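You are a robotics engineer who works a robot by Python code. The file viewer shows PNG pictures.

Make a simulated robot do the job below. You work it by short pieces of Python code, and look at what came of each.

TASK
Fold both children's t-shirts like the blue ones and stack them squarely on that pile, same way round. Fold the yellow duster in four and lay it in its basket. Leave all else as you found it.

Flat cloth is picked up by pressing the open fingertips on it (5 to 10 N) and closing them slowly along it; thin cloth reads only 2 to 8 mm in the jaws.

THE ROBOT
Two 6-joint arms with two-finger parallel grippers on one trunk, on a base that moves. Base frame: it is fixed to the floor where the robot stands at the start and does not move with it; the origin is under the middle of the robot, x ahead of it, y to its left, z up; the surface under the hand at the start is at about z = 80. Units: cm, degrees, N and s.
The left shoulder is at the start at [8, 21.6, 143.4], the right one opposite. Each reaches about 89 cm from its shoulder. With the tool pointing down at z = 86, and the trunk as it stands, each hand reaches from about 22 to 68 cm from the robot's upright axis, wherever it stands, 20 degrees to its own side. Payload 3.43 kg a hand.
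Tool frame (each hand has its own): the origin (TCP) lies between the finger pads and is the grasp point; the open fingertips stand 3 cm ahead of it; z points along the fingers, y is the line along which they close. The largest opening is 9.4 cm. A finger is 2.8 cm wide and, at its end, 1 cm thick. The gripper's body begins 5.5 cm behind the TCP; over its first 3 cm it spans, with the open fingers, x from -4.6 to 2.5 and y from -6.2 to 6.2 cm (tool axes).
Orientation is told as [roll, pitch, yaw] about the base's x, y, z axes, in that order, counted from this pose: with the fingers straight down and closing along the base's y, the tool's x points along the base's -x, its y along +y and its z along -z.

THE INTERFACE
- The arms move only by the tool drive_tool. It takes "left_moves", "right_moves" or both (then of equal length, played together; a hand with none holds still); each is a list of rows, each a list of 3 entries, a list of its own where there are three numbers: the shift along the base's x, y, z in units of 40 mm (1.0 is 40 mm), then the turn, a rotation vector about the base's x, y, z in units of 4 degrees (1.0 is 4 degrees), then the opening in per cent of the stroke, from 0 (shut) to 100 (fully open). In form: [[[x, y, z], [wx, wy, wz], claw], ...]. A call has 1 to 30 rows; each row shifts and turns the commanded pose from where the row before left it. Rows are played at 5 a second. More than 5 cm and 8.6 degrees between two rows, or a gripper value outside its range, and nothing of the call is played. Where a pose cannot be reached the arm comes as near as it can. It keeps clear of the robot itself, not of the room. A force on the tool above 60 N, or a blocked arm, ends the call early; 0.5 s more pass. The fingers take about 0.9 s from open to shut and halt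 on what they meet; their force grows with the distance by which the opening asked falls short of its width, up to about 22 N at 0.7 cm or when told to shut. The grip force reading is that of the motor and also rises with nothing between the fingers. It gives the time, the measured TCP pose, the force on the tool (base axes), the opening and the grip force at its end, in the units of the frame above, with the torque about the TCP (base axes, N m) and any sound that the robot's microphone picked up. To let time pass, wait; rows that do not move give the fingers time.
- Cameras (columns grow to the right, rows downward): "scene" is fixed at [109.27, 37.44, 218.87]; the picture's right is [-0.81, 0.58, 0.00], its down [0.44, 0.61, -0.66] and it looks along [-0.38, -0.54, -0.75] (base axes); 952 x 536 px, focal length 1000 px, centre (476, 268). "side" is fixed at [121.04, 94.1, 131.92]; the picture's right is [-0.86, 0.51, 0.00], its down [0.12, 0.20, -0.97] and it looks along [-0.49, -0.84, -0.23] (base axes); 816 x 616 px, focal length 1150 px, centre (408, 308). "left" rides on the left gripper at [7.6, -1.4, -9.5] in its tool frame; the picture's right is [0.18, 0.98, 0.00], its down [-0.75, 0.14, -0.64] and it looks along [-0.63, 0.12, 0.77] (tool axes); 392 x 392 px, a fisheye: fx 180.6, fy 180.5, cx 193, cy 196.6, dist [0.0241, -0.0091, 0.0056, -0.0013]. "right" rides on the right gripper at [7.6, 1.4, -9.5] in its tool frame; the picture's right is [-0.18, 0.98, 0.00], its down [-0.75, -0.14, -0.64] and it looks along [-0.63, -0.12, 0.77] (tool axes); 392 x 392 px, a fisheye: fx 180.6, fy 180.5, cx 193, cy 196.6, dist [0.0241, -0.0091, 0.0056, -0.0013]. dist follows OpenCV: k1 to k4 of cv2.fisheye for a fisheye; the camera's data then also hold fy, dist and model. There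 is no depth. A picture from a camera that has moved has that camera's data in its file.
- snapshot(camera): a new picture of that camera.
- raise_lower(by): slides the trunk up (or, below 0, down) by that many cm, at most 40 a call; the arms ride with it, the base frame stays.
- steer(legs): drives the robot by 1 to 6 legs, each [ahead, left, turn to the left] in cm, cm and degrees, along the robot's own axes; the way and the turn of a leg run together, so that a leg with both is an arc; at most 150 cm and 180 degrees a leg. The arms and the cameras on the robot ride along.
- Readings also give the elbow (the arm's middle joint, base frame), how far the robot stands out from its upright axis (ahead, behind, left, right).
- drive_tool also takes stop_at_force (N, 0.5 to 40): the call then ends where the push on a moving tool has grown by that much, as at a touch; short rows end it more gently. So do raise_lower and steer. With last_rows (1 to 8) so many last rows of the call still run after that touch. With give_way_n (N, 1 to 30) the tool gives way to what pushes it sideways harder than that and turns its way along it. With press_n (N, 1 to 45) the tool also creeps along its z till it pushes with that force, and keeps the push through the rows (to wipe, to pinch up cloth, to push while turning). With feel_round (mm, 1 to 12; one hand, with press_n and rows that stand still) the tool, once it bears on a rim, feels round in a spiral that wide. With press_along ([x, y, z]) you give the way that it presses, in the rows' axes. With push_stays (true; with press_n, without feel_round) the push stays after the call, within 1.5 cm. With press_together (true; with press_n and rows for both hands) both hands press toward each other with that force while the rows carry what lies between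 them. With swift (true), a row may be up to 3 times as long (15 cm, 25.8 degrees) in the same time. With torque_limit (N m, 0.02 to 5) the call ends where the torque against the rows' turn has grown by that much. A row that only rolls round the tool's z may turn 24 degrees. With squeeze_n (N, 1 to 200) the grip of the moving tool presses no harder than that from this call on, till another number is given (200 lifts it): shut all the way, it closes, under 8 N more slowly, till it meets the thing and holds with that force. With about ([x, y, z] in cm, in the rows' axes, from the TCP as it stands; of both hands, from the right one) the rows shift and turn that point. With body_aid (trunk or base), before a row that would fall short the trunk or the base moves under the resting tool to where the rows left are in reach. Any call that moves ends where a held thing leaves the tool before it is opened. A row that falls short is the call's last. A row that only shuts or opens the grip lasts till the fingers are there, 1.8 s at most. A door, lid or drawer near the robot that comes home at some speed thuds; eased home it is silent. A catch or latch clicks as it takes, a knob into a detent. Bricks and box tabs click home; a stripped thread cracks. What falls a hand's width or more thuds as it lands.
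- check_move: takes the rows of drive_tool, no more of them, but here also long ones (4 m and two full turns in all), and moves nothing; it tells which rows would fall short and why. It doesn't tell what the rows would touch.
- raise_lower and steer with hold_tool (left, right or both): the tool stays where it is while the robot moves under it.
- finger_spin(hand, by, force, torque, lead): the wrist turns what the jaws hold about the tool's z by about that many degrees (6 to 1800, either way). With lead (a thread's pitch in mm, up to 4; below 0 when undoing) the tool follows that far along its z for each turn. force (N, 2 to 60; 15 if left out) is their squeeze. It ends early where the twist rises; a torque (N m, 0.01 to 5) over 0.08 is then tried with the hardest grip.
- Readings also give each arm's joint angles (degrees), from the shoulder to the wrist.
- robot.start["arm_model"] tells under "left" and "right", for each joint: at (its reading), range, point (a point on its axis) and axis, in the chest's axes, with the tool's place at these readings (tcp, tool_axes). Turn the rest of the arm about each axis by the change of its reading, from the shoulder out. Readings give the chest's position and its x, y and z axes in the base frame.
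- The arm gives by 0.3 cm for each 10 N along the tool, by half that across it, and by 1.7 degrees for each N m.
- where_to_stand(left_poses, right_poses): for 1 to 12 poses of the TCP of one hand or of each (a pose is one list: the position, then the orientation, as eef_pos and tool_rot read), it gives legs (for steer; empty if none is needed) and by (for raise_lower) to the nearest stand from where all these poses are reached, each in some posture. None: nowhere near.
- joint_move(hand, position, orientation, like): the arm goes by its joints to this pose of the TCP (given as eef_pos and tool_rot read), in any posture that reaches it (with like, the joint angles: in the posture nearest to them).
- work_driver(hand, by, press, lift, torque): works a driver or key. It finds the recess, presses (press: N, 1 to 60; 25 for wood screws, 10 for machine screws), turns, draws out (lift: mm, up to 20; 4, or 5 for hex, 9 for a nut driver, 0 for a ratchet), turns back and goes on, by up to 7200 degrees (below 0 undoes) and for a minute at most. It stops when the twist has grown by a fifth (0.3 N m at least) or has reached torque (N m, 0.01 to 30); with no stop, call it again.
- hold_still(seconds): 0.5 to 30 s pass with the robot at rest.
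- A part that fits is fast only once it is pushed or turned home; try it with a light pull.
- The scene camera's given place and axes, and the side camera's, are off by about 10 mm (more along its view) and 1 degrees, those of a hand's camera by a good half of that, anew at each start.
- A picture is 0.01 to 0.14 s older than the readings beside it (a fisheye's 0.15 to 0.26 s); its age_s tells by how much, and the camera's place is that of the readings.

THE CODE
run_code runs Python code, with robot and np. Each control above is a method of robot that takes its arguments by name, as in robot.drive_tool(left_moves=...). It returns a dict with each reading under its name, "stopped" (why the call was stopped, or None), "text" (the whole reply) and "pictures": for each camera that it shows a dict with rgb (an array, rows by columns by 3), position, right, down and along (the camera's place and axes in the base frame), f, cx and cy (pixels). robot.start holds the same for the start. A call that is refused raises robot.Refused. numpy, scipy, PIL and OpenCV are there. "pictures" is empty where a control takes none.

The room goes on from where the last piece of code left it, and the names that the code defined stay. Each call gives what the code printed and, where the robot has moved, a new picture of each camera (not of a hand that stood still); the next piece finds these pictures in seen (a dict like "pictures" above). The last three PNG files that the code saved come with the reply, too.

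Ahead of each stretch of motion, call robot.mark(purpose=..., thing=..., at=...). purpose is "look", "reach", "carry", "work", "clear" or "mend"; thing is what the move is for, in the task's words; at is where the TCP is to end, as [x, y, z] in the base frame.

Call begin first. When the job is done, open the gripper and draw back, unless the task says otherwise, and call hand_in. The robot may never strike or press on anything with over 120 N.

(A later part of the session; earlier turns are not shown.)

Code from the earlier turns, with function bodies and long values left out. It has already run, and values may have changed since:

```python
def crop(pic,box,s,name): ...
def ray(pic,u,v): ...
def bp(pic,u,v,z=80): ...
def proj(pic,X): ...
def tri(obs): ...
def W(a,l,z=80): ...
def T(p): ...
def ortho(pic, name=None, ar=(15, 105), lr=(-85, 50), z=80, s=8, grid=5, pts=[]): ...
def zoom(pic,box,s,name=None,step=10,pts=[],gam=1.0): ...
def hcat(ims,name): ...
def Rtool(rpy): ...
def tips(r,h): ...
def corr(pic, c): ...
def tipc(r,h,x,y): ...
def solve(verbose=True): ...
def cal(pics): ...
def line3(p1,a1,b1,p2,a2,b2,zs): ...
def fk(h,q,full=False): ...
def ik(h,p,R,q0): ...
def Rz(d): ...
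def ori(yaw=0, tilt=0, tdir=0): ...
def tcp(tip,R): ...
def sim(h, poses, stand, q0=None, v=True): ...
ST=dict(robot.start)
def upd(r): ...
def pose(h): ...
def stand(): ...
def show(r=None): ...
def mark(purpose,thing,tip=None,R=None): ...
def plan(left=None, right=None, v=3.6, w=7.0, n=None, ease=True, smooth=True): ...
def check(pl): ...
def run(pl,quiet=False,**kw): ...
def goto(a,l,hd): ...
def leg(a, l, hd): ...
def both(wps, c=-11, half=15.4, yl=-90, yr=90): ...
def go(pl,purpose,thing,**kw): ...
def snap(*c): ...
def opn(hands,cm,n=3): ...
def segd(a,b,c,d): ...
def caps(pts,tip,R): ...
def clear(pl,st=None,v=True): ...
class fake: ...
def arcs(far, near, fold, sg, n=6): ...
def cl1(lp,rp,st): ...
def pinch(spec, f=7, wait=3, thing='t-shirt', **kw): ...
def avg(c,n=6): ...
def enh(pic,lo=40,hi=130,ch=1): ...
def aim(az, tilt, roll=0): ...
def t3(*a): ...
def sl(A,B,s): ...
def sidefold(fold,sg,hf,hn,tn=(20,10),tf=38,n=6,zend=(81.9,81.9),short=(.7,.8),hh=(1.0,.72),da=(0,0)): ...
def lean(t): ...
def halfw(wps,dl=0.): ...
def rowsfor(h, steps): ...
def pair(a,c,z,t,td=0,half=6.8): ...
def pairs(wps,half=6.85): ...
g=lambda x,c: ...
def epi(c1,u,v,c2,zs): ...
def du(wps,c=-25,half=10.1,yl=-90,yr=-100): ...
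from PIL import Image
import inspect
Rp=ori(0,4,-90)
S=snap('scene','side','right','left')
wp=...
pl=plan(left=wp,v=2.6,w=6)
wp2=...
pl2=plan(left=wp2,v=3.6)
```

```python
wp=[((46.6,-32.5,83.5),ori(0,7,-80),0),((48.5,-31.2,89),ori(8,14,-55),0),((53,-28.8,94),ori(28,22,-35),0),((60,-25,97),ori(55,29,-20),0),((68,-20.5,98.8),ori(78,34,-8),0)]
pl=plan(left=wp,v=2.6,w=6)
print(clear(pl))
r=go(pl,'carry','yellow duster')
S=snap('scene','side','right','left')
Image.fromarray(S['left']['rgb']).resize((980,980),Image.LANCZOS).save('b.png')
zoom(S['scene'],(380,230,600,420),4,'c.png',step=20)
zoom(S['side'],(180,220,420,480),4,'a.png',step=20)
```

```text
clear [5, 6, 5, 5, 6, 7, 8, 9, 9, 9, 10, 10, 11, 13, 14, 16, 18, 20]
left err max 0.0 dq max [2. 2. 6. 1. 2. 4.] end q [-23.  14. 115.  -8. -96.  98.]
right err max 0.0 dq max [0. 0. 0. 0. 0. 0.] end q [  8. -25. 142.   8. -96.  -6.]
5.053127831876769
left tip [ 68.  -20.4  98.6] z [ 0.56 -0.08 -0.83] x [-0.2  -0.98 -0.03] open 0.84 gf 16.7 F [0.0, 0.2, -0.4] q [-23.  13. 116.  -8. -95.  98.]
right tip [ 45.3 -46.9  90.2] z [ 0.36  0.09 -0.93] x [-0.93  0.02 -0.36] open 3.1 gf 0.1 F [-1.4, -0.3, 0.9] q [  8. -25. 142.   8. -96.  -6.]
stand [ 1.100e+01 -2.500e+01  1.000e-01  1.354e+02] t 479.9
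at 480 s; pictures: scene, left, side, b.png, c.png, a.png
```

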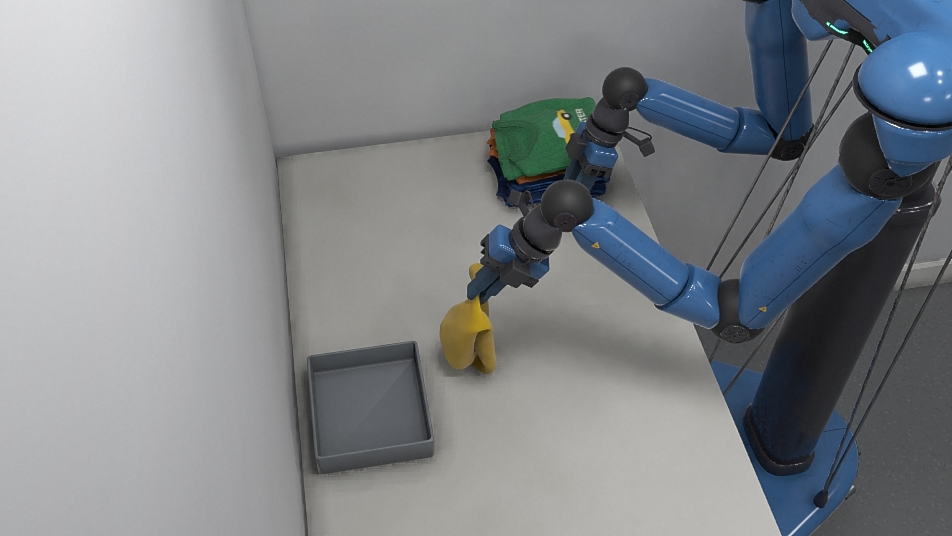

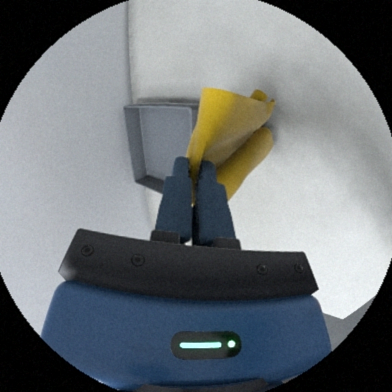

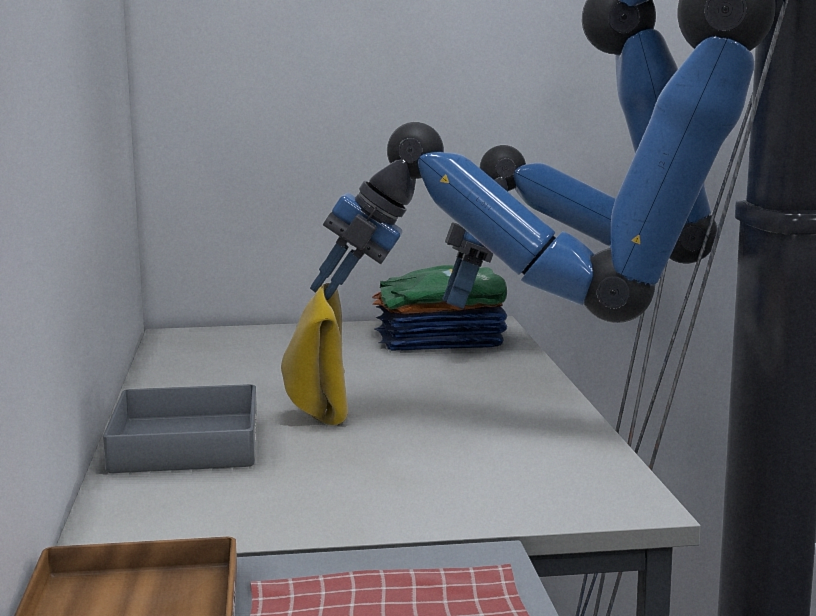

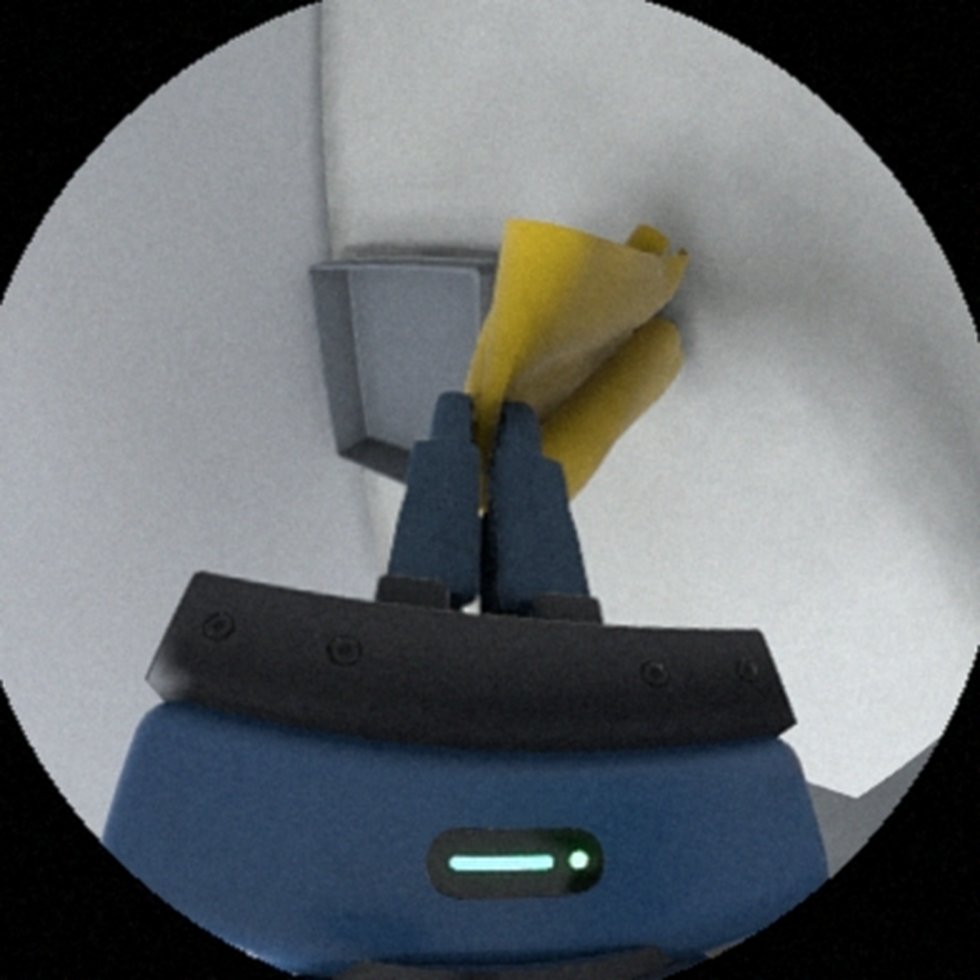

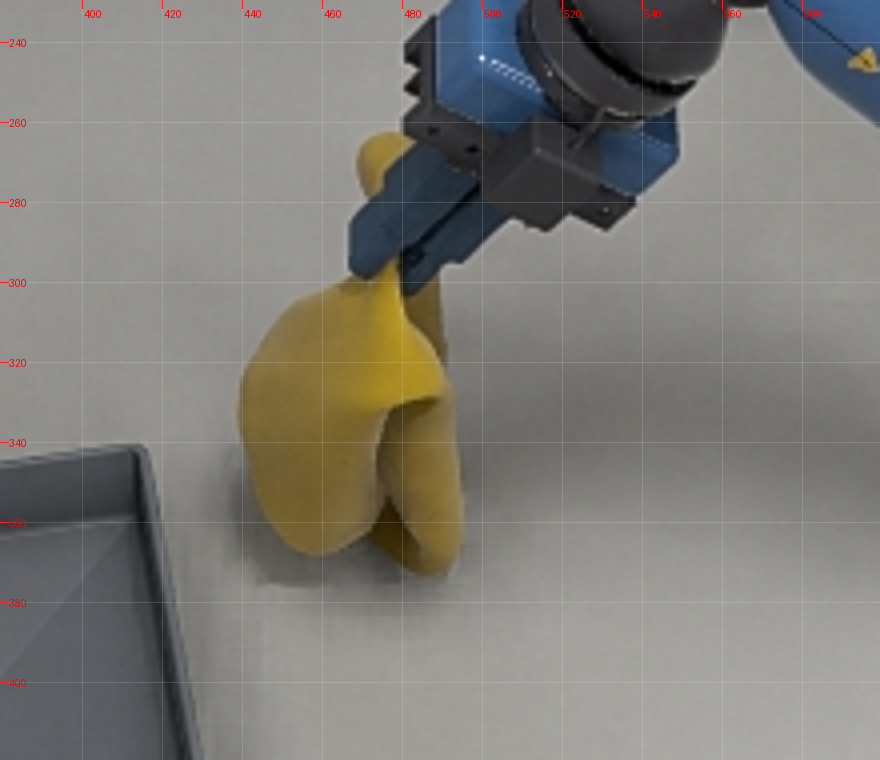

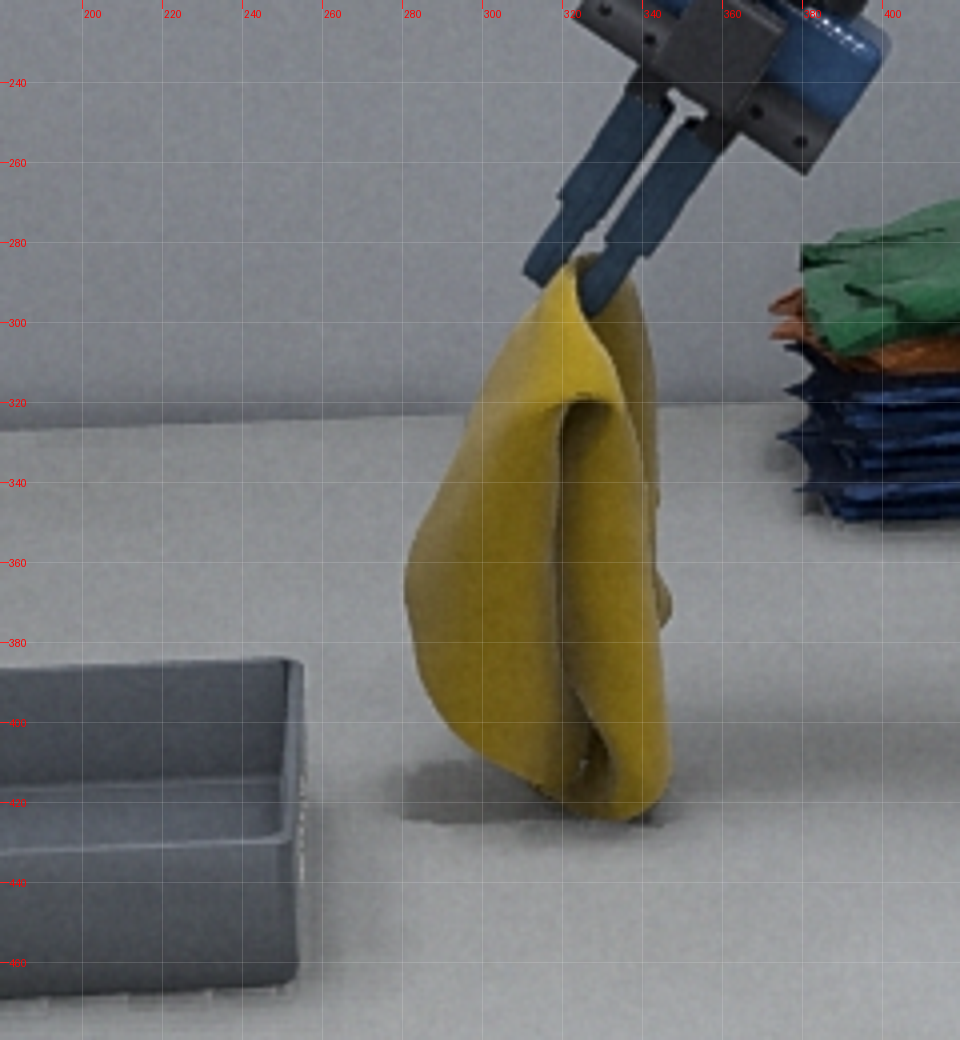

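```python
S=snap('scene','side','right','left')
Image.fromarray(S['right']['rgb']).resize((980,980),Image.LANCZOS).save('b.png')
zoom(S['left'],(170,70,300,220),7,'c.png',step=10,gam=0.8)
zoom(S['side'],(260,270,370,440),6,'a.png',step=10,gam=0.7)
```

```text
at 480 s; pictures: b.png, c.png, a.png
```

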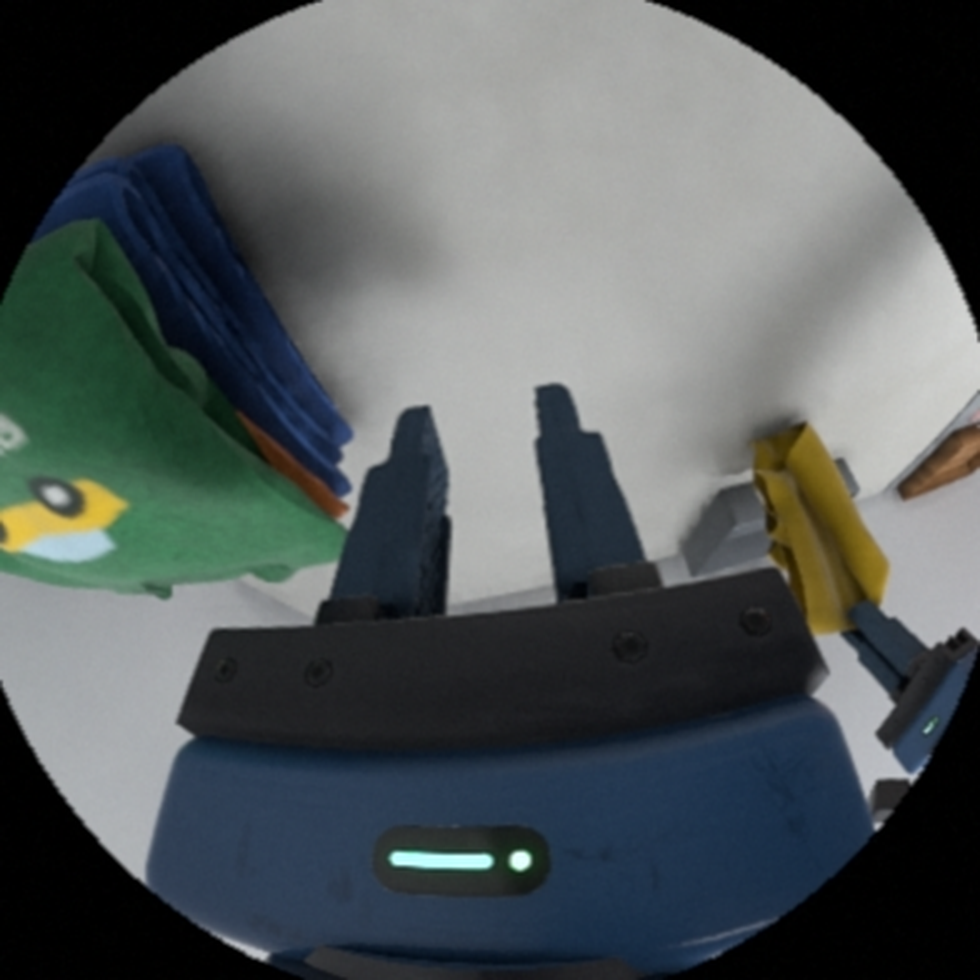

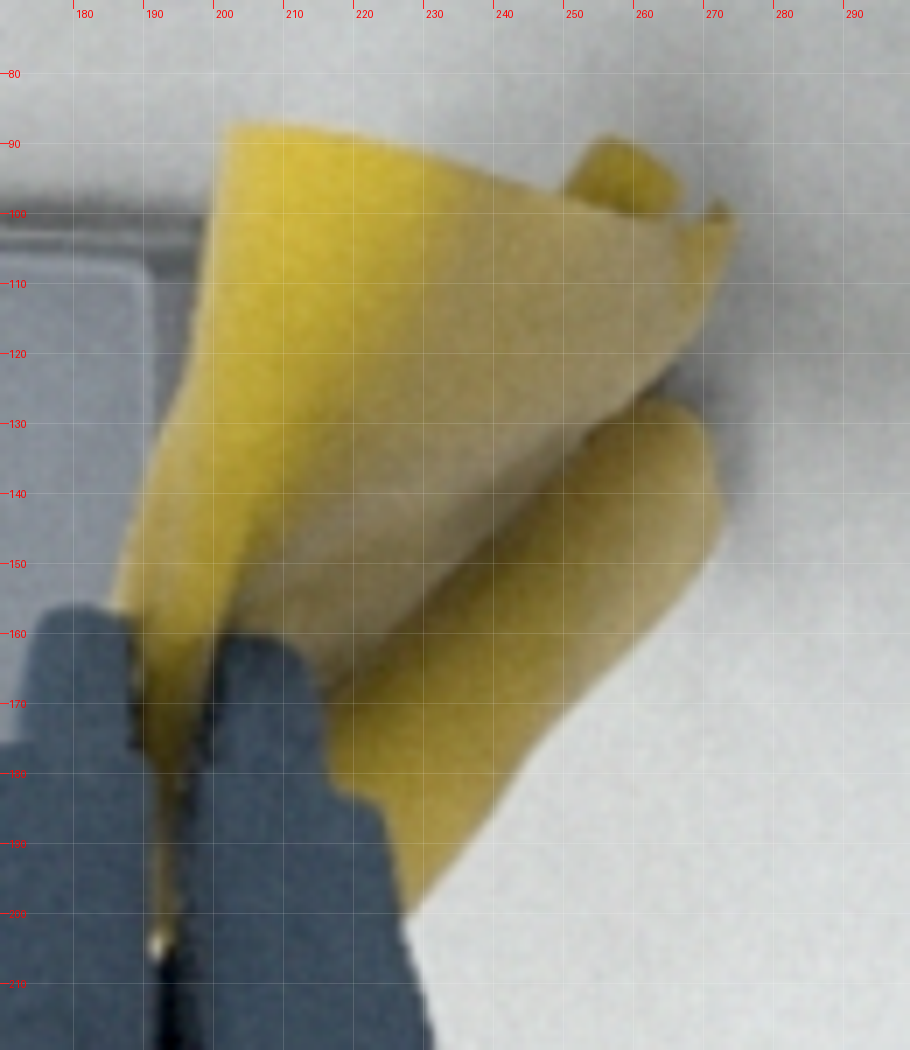

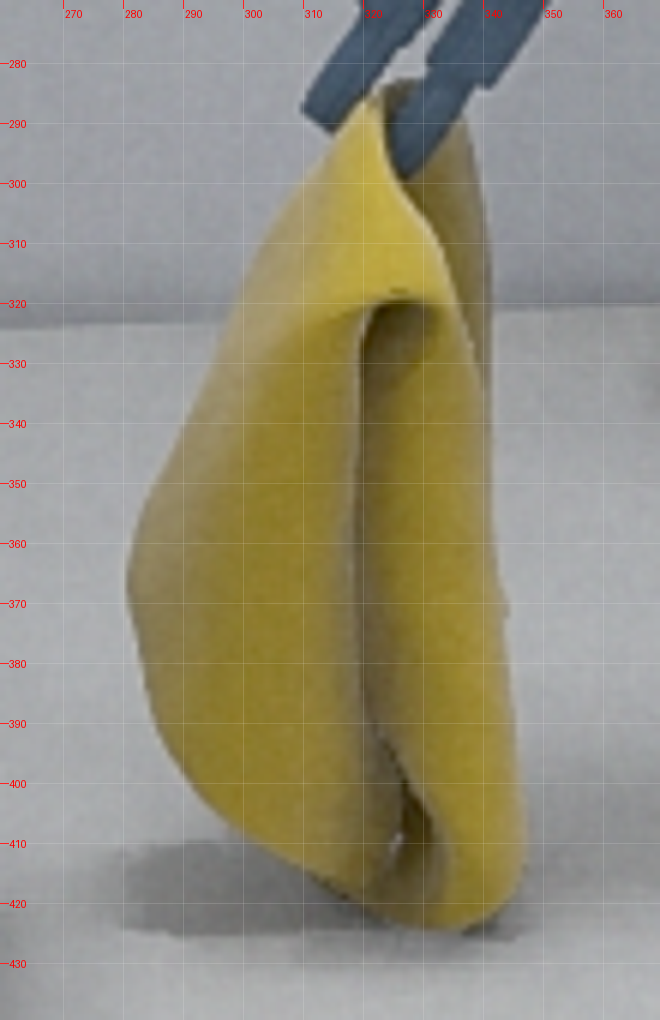

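```python
sc,sd,lf,rt=S['scene'],S['side'],S['left'],S['right']
print('centre corner',t3((sd,326,319),(sc,484,329)))
print('centre corner 3',t3((sd,326,319),(sc,484,329),(rt,888/2.5,568/2.5)))
print('lowest',t3((sd,336,424),(sc,487,373)))
print('lowest3',t3((sd,336,424),(sc,487,373),(rt,805/2.5,422/2.5)))
print('right crease end',t3((sc,475,263),(lf,203,87),(rt,815/2.5,632/2.5)))
print('bulge',t3((sd,281,366),(sc,439,330)))
zoom(S['right'],(285,155,375,270),9,'b.png',step=10,gam=0.7)
zoom(S['scene'],(420,250,520,390),7,'a.png',step=10,gam=0.8)
```

```text
centre corner (array([ 67.3, -15.4,  95.9]), ([array([ 0.4, -0. ]), array([-0.3,  0. ])],))
centre corner 3 (array([ 67.3, -15.2,  96. ]), ([array([ 0.5, -0.6]), array([-0. ,  0.5]), array([-0.3,  0. ])],))
lowest (array([ 66.2, -17.9,  80.3]), ([array([0.1, 0. ]), array([-0., -0.])],))
lowest3 (array([ 66.2, -17.6,  80.5]), ([array([ 0.2, -0.9]), array([0.4, 0.8]), array([-0.4,  0.1])],))
right crease end (array([ 66.6, -26.5,  98.8]), ([array([0.4, 0.3]), array([5.2, 7.3]), array([-2.5,  2.2])],))
bulge (array([ 73.4, -22.9,  87.5]), ([array([ 0.5, -0. ]), array([-0.3,  0.1])],))
at 480 s; pictures: b.png, a.png
```

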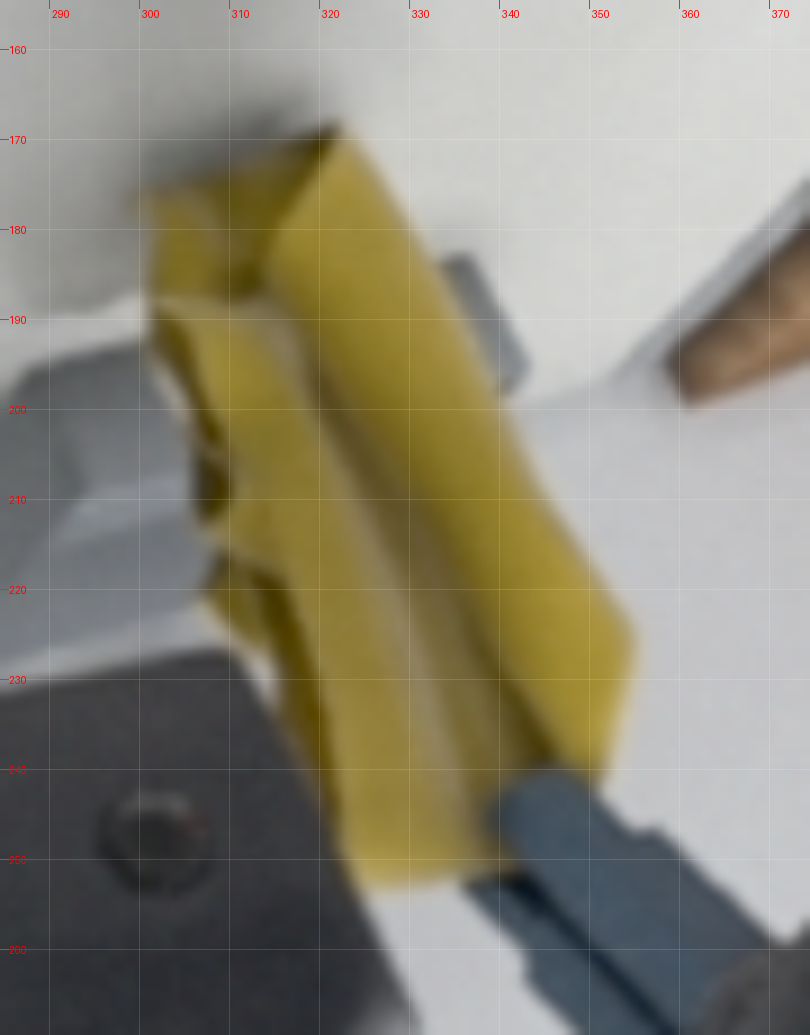

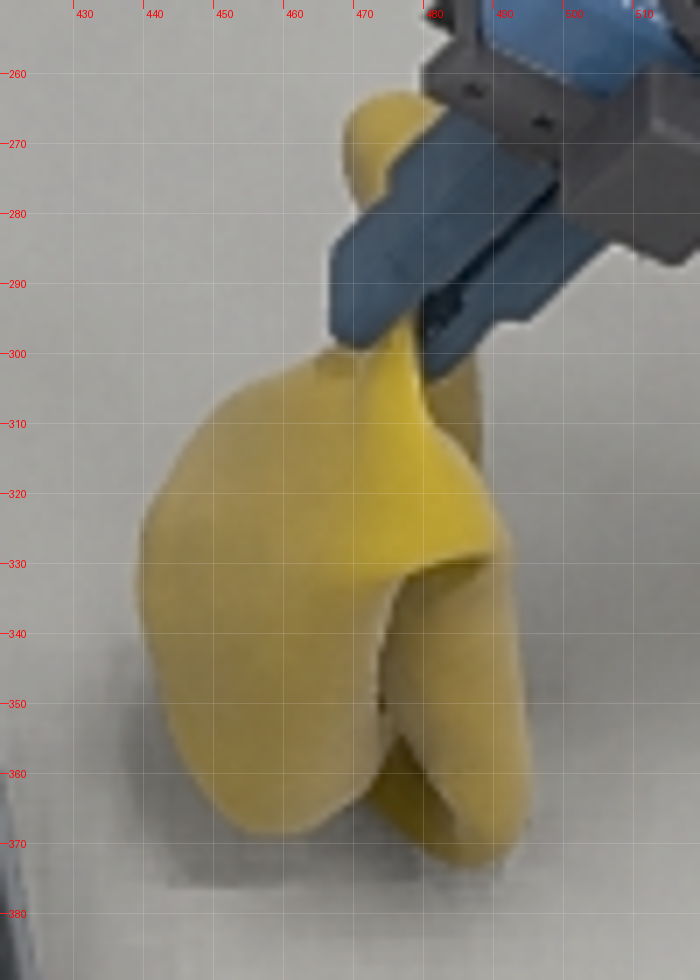

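```python
S=snap('scene','side','right','left')
sc,sd,lf,rt=S['scene'],S['side'],S['left'],S['right']
print('MT', t3((lf,256,89),(rt,307,221)))
print('MT2', t3((lf,256,89),(rt,307,212)))
print('MB', t3((lf,203,87),(rt,325,253)), t3((sc,475,263),(rt,325,253)), t3((sc,472,264),(lf,203,87)))
print('Bc', t3((lf,273,100),(rt,302,188)))
for R_,nm in ((ori(90,60,90),'+90'),(ori(-90,60,90),'-90')):
    pl=plan(right=[((55,-42,93),sl(pose('right')[1],R_,0.5),3.0),((67,-34,94),R_,3.0),((67.5,-28,91),R_,3.0)])
    print(nm,check(pl)); print(clear(pl))
zoom(S['left'],(190,70,290,160),9,'c.png',step=10,gam=0.8)
zoom(S['right'],(285,155,375,270),9,'b.png',step=10,gam=0.7)
zoom(S['side'],(260,270,370,440),6,'a.png',step=10,gam=0.7)
```

```text
MT (array([ 65.9, -27.4,  91.3]), ([array([-2. , -3.6]), array([ 1.6, -1.1])],))
MT2 (array([ 66.1, -27. ,  89.6]), ([array([0.4, 0.7]), array([-0.3,  0.2])],))
MB (array([ 66.6, -26.5,  98.7]), ([array([4.9, 6.5]), array([-2. ,  1.7])],)) (array([ 66.5, -26.3,  98.7]), ([array([1.1, 1.4]), array([-0.9,  1.2])],)) (array([ 67.1, -26.9,  98.4]), ([array([-0.4, -0.4]), array([1.1, 0.8])],))
Bc (array([ 65.2, -26. ,  84.5]), ([array([-0.4, -0.6]), array([ 0.4, -0.2])],))
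17 rows: every row is in reach
+90 None
clear [20, 19, 19, 19, 18, 18, 17, 16, 16, 15, 14, 14, 13, 13, 12, 11, 9, 8]
left err max 0.0 dq max [0. 0. 0. 0. 0. 0.] end q [-23.  13. 115.  -8. -95.  97.]
right err max 0.0 dq max [3. 5. 7. 5. 4. 6.] end q [  2.  21.  75.  60. -95. -86.]
8.085013681017161
20 rows: right hand would fall short: row 5, 6, 7, 8, 9, 10, 11, 12, 13, 14, 16 (row 5: joint 5 at its end (1 is at the shoulder); short by 1.2 cm and 6.0 degrees; another posture of the arm reaches the last pose; with body_aid the robot looks for a place from which the rows are in reach)
-90 None
clear [20, 19, 18, 16, 15, 14, 14, 13, 13, 13, 13, 12, 11, 11, 11, 11, 11, 11, 10, 8, 7]
left err max 0.0 dq max [0. 0. 0. 0. 0. 0.] end q [-23.  13. 115.  -8. -95.  97.]
right err max 3.6 dq max [3. 5. 5. 4. 6. 7.] end q [  2.  21.  75.  60. -95.  94.]
7.440298698595509
at 480 s; pictures: scene, side, c.png, b.png, a.png
```

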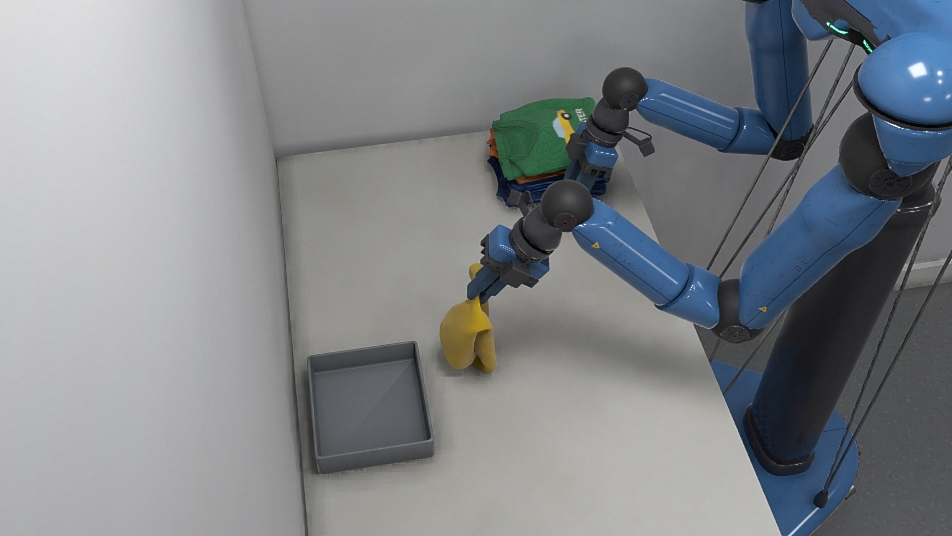

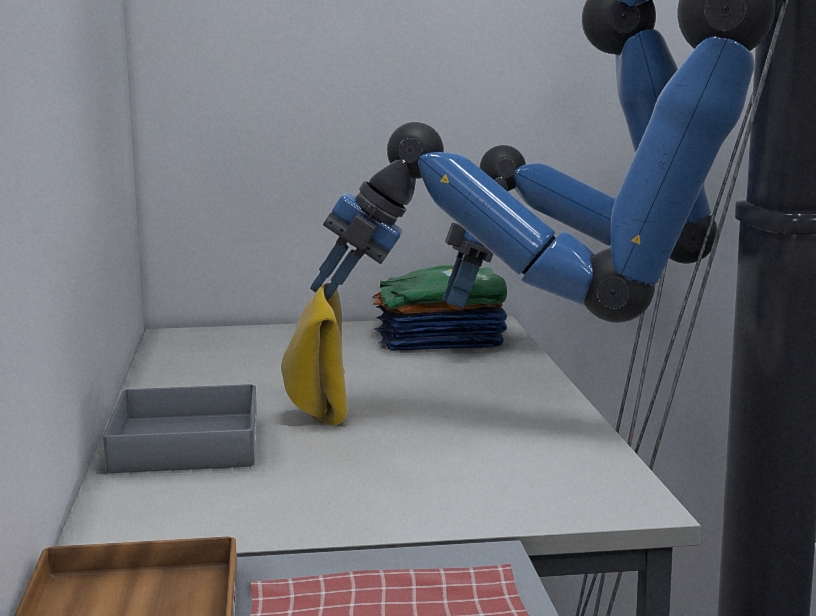

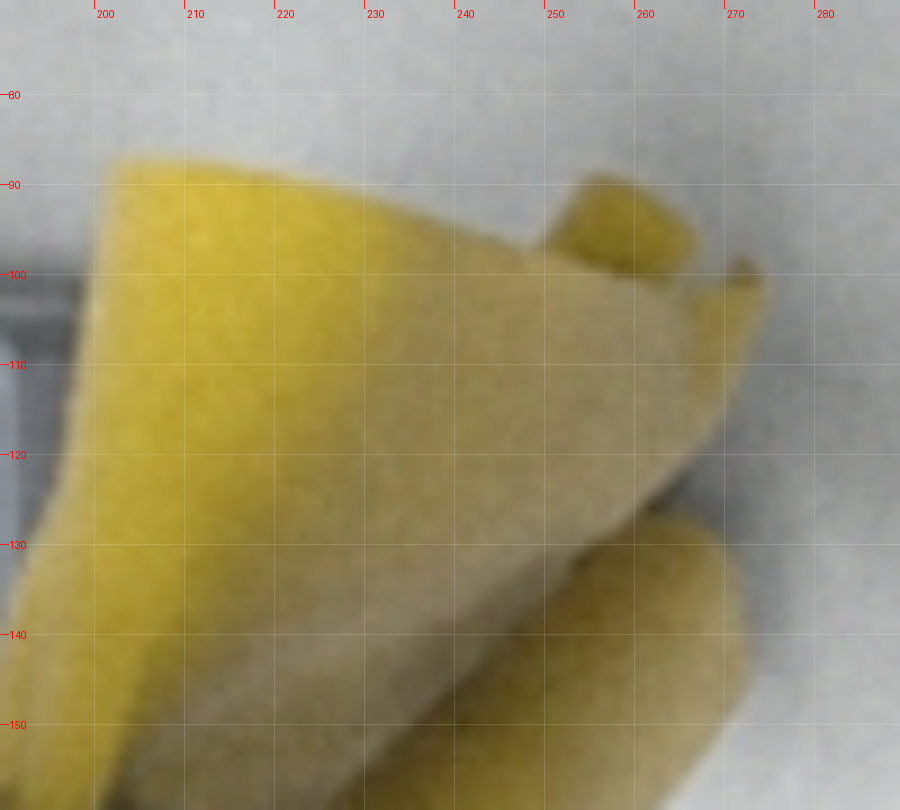

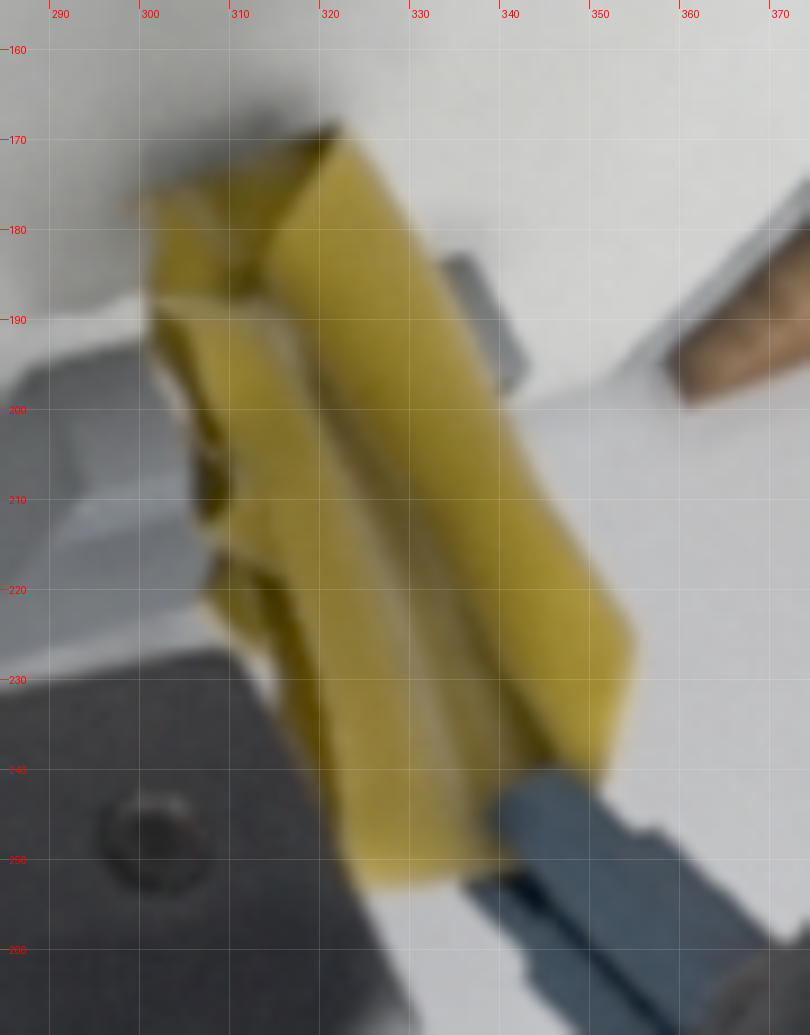

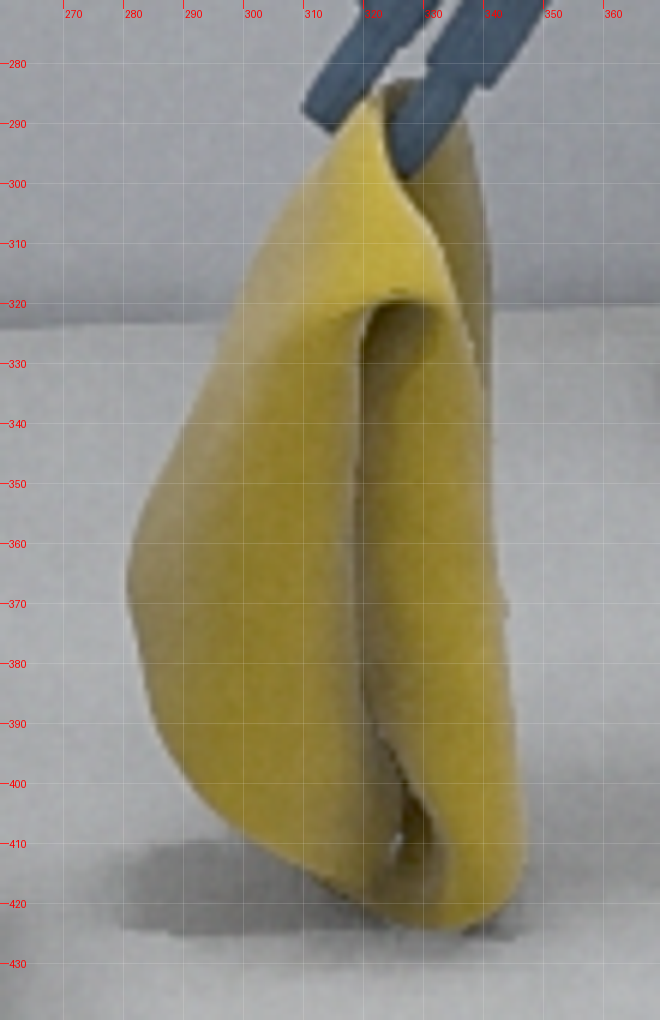

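```python
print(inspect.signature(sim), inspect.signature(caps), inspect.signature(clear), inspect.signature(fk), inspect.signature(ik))
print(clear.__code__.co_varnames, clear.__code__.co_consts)
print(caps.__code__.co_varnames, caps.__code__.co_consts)
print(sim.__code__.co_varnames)
print(type(pl), pl.keys() if hasattr(pl,'keys') else len(pl))
print([k for k in ST.keys()])
```

```text
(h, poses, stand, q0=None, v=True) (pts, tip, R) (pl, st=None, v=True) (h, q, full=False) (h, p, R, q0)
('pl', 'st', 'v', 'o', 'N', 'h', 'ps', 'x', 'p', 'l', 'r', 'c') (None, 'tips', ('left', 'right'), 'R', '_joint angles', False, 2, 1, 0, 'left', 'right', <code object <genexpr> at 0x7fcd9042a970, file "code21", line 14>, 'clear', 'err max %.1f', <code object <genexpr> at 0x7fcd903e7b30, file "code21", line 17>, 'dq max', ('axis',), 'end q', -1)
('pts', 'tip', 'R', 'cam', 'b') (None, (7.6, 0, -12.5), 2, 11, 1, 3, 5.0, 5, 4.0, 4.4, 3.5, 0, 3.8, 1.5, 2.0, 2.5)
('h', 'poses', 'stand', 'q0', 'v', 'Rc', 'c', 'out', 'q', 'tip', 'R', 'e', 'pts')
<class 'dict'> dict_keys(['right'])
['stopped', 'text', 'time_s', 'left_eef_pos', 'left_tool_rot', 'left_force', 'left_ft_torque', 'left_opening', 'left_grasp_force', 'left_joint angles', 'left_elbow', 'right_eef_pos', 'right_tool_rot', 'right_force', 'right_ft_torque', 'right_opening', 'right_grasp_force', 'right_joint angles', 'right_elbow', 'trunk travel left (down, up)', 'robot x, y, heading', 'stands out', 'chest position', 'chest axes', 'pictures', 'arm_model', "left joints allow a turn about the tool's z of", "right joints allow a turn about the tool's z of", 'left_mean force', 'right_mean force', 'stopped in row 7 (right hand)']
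at 480 s; pictures: none, as the robot has not moved
```

```python
q0=ST['right_joint angles']
poses=[((55,-42,93),sl(pose('right')[1],ori(90,65,90),0.5)),((66,-33,91.5),ori(90,65,90)),((66.1,-26,89),ori(90,65,90)),((66.8,-26.5,94),ori(90,50,90)),((67.2,-26.5,98),ori(90,40,90))]
o=sim('right',poses,stand(),q0=q0)
for x in o:
    print([np.round(np.array(y),1).tolist() if not np.isscalar(y) else round(float(y),2) for y in x])
```

```text
right [ 55 -42  93] q [ 20.  -8. 124.  45. -99. -47.] err 0.0 elb [ 18. -46.  99.] wr [ 46. -56. 109.]
right [ 66. -33.  92.] q [  10.   20.   75.   65. -100.  -90.] err 0.0 elb [ 34. -49. 103.] wr [ 66. -54. 101.]
right [ 66. -26.  89.] q [  1.  19.  71.  65. -91. -90.] err 0.0 elb [ 34. -47. 102.] wr [ 66. -47.  99.]
right [ 67. -26.  94.] q [ -2.  21.  87.  51. -99. -75.] err 0.0 elb [ 35. -46. 103.] wr [ 67. -44. 109.]
right [ 67. -26.  98.] q [  -6.   25.   93.   42. -108.  -67.] err 0.0 elb [ 38. -45. 104.] wr [ 67. -42. 116.]
[[19.8, -8.2, 0.0, 123.8, 45.0, -99.4, -46.8], 0.0, [[19.0, -46.5, 145.6], [19.0, -46.5, 135.5], [17.5, -46.0, 124.7], [17.6, -46.0, 99.1], [27.7, -49.6, 100.1], [46.1, -56.2, 109.4], [48.7, -52.0, 104.5]]]
[[9.5, 19.7, 0.0, 74.9, 65.4, -100.4, -89.8], 0.0, [[19.0, -46.5, 145.6], [19.0, -46.5, 135.5], [22.6, -47.1, 125.2], [34.5, -49.1, 102.6], [44.8, -50.8, 99.7], [66.0, -54.3, 101.4], [66.0, -48.0, 98.5]]]
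[[1.1, 19.1, 0.0, 71.3, 65.0, -91.0, -90.0], 0.0, [[19.0, -46.5, 145.6], [19.0, -46.5, 135.5], [22.5, -46.6, 125.2], [34.3, -46.8, 102.4], [44.5, -46.9, 98.8], [66.1, -47.3, 98.9], [66.1, -41.0, 96.0]]]
[[-2.3, 21.1, 0.0, 86.7, 50.9, -99.5, -74.8], 0.0, [[19.0, -46.5, 145.6], [19.0, -46.5, 135.5], [22.9, -46.4, 125.3], [35.5, -45.8, 103.0], [46.3, -45.4, 102.5], [66.8, -44.5, 109.1], [66.8, -39.1, 104.6]]]
[[-5.7, 25.1, 0.0, 93.1, 42.2, -107.8, -66.9], 0.0, [[19.0, -46.5, 145.6], [19.0, -46.5, 135.5], [23.6, -46.1, 125.6], [37.6, -44.6, 104.2], [48.3, -43.5, 105.8], [67.2, -41.6, 116.0], [67.2, -37.1, 110.6]]]
at 480 s; pictures: none, as the robot has not moved
```

```python
Rs=ori(90,65,90)
pl=plan(right=[((55,-42,93.5),sl(pose('right')[1],Rs,0.4),2.6),((63.5,-36.5,92.8),sl(pose('right')[1],Rs,0.85),2.2),((66.1,-31.5,90.6),Rs,2.2)])
print(clear(pl))
r=go(pl,'mend','yellow duster')
S=snap('scene','side','right','left')
Image.fromarray(S['right']['rgb']).resize((980,980),Image.LANCZOS).save('b.png')
Image.fromarray(S['left']['rgb']).resize((980,980),Image.LANCZOS).save('c.png')
```

```text
clear [20, 19, 18, 17, 17, 16, 15, 15, 14, 14, 14, 14, 14, 14, 13, 12, 11]
left err max 0.0 dq max [0. 0. 0. 0. 0. 0.] end q [-23.  13. 115.  -8. -95.  97.]
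right err max 0.0 dq max [3. 4. 8. 5. 1. 7.] end q [  8.  20.  73.  65. -98. -90.]
11.242832473431879
left tip [ 68.  -20.4  98.5] z [ 0.56 -0.08 -0.83] x [-0.2  -0.98 -0.04] open 0.84 gf 17.4 F [-0.1, 0.7, -0.6] q [-23.  13. 116.  -8. -95.  97.]
right tip [ 66.1 -31.5  90.6] z [-0.    0.91 -0.42] x [ 0.01 -0.42 -0.91] open 2.2 gf 0.2 F [-4.2, -0.4, 4.7] q [  8.  20.  74.  65. -98. -91.]
stand [ 1.100e+01 -2.500e+01  1.000e-01  1.354e+02] t 483.8
at 484 s; pictures: scene, right, side, b.png, c.png
```

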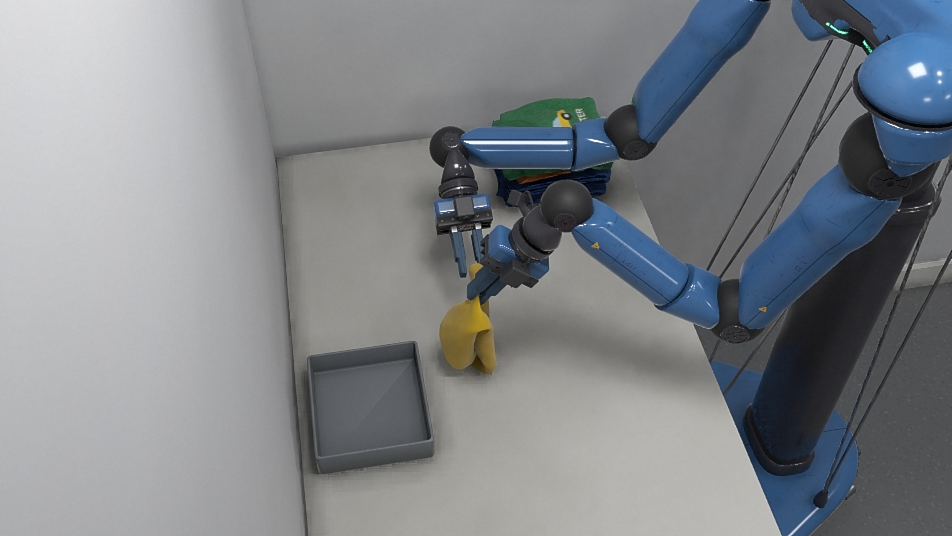

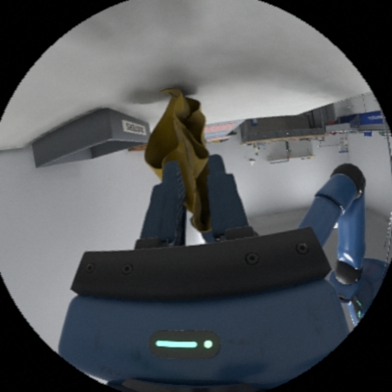

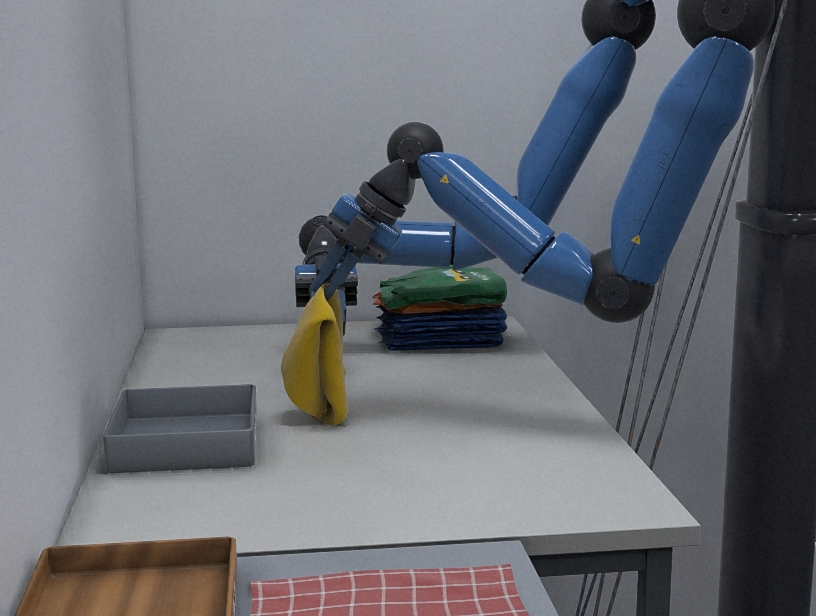

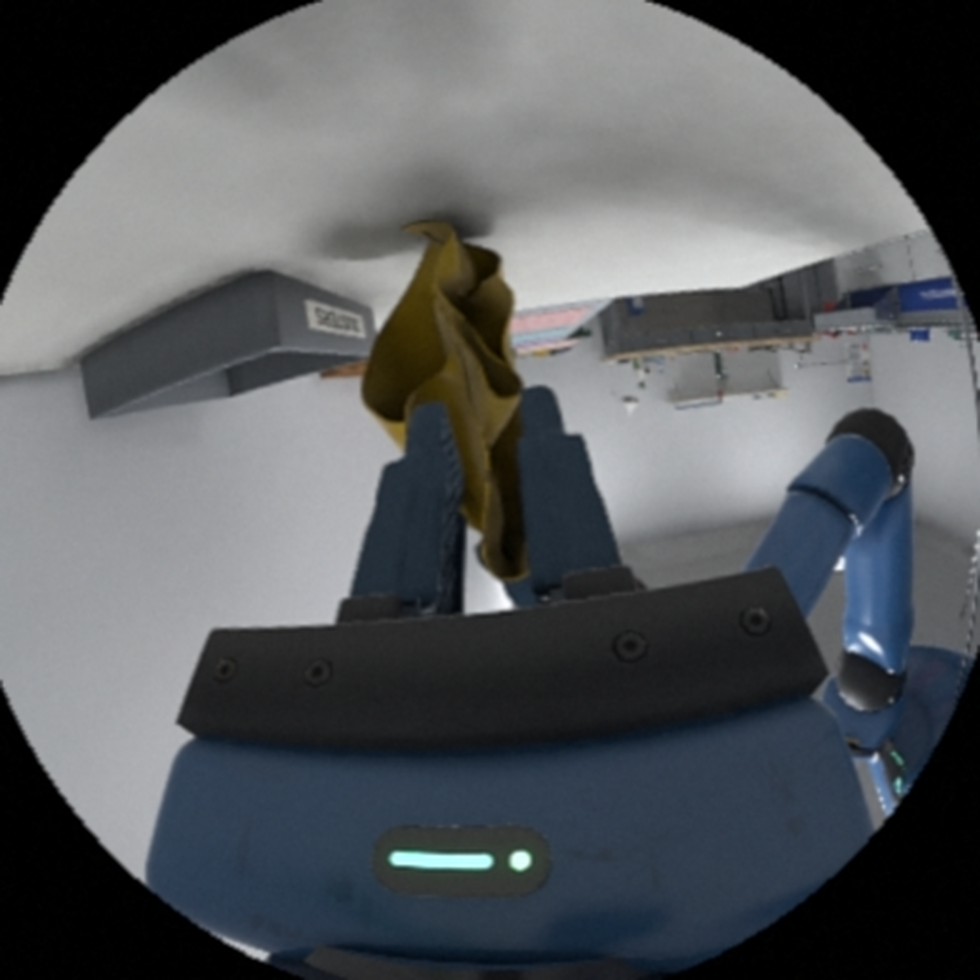

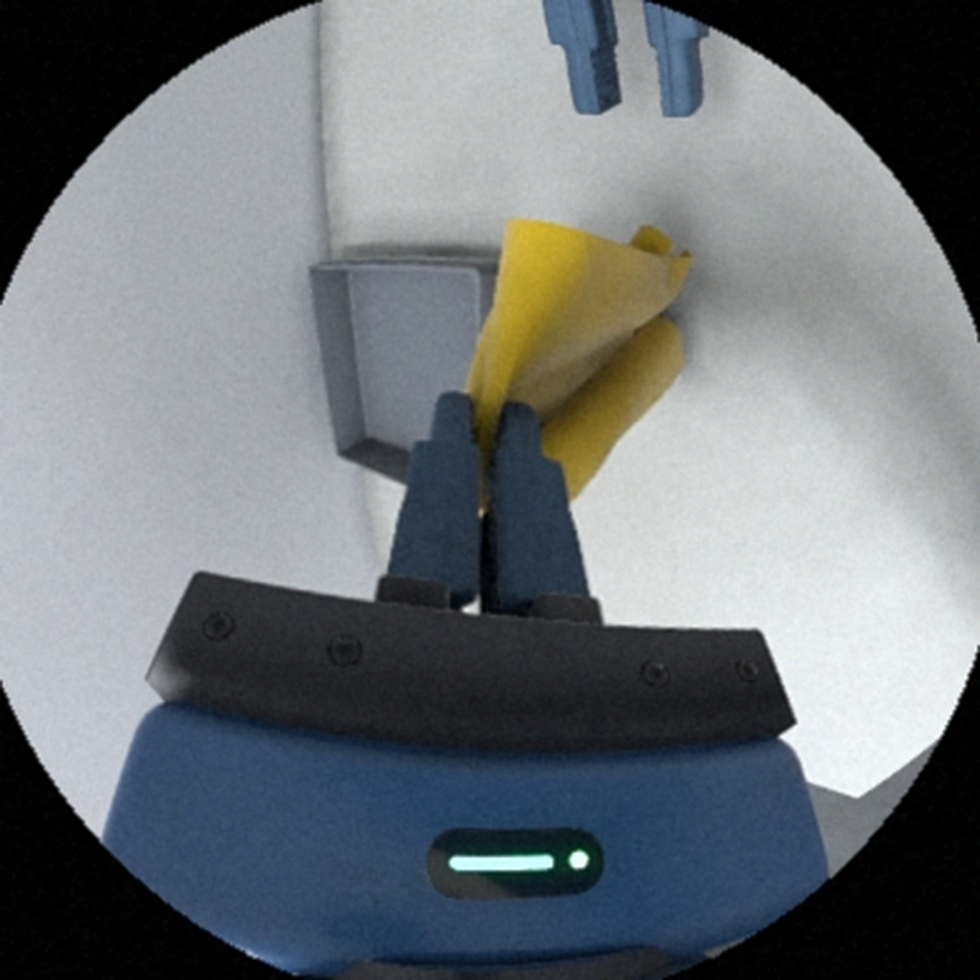

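```python
import cv2
ims=[snap('right')['right'] for i in range(6)]
RA=dict(ims[0]); RA['rgb']=np.mean([i['rgb'].astype(float) for i in ims],0).clip(0,255).astype(np.uint8)
im=RA['rgb'][80:240,135:225].astype(float)/255
im=np.clip(im*2.2,0,1)**0.7
im=cv2.resize((im*255).astype(np.uint8),None,fx=8,fy=8,interpolation=cv2.INTER_CUBIC)
im=im[::-1,::-1].copy()
Image.fromarray(im).save('a.png')
zoom(RA,(135,80,225,240),7,'b.png',step=10,gam=0.5)
for nm,p in [('MT',(66.1,-27,89.6)),('MB',(66.6,-26.5,98.7)),('Bc',(65.2,-26,84.5))]:
    print(nm, proj(RA,W(*p)))
```

```text
MT [195.8603889  157.02084986]
MB [204.23326697 235.34482036]
Bc [196.8804839  109.19828448]
at 484 s; pictures: a.png, b.png
```

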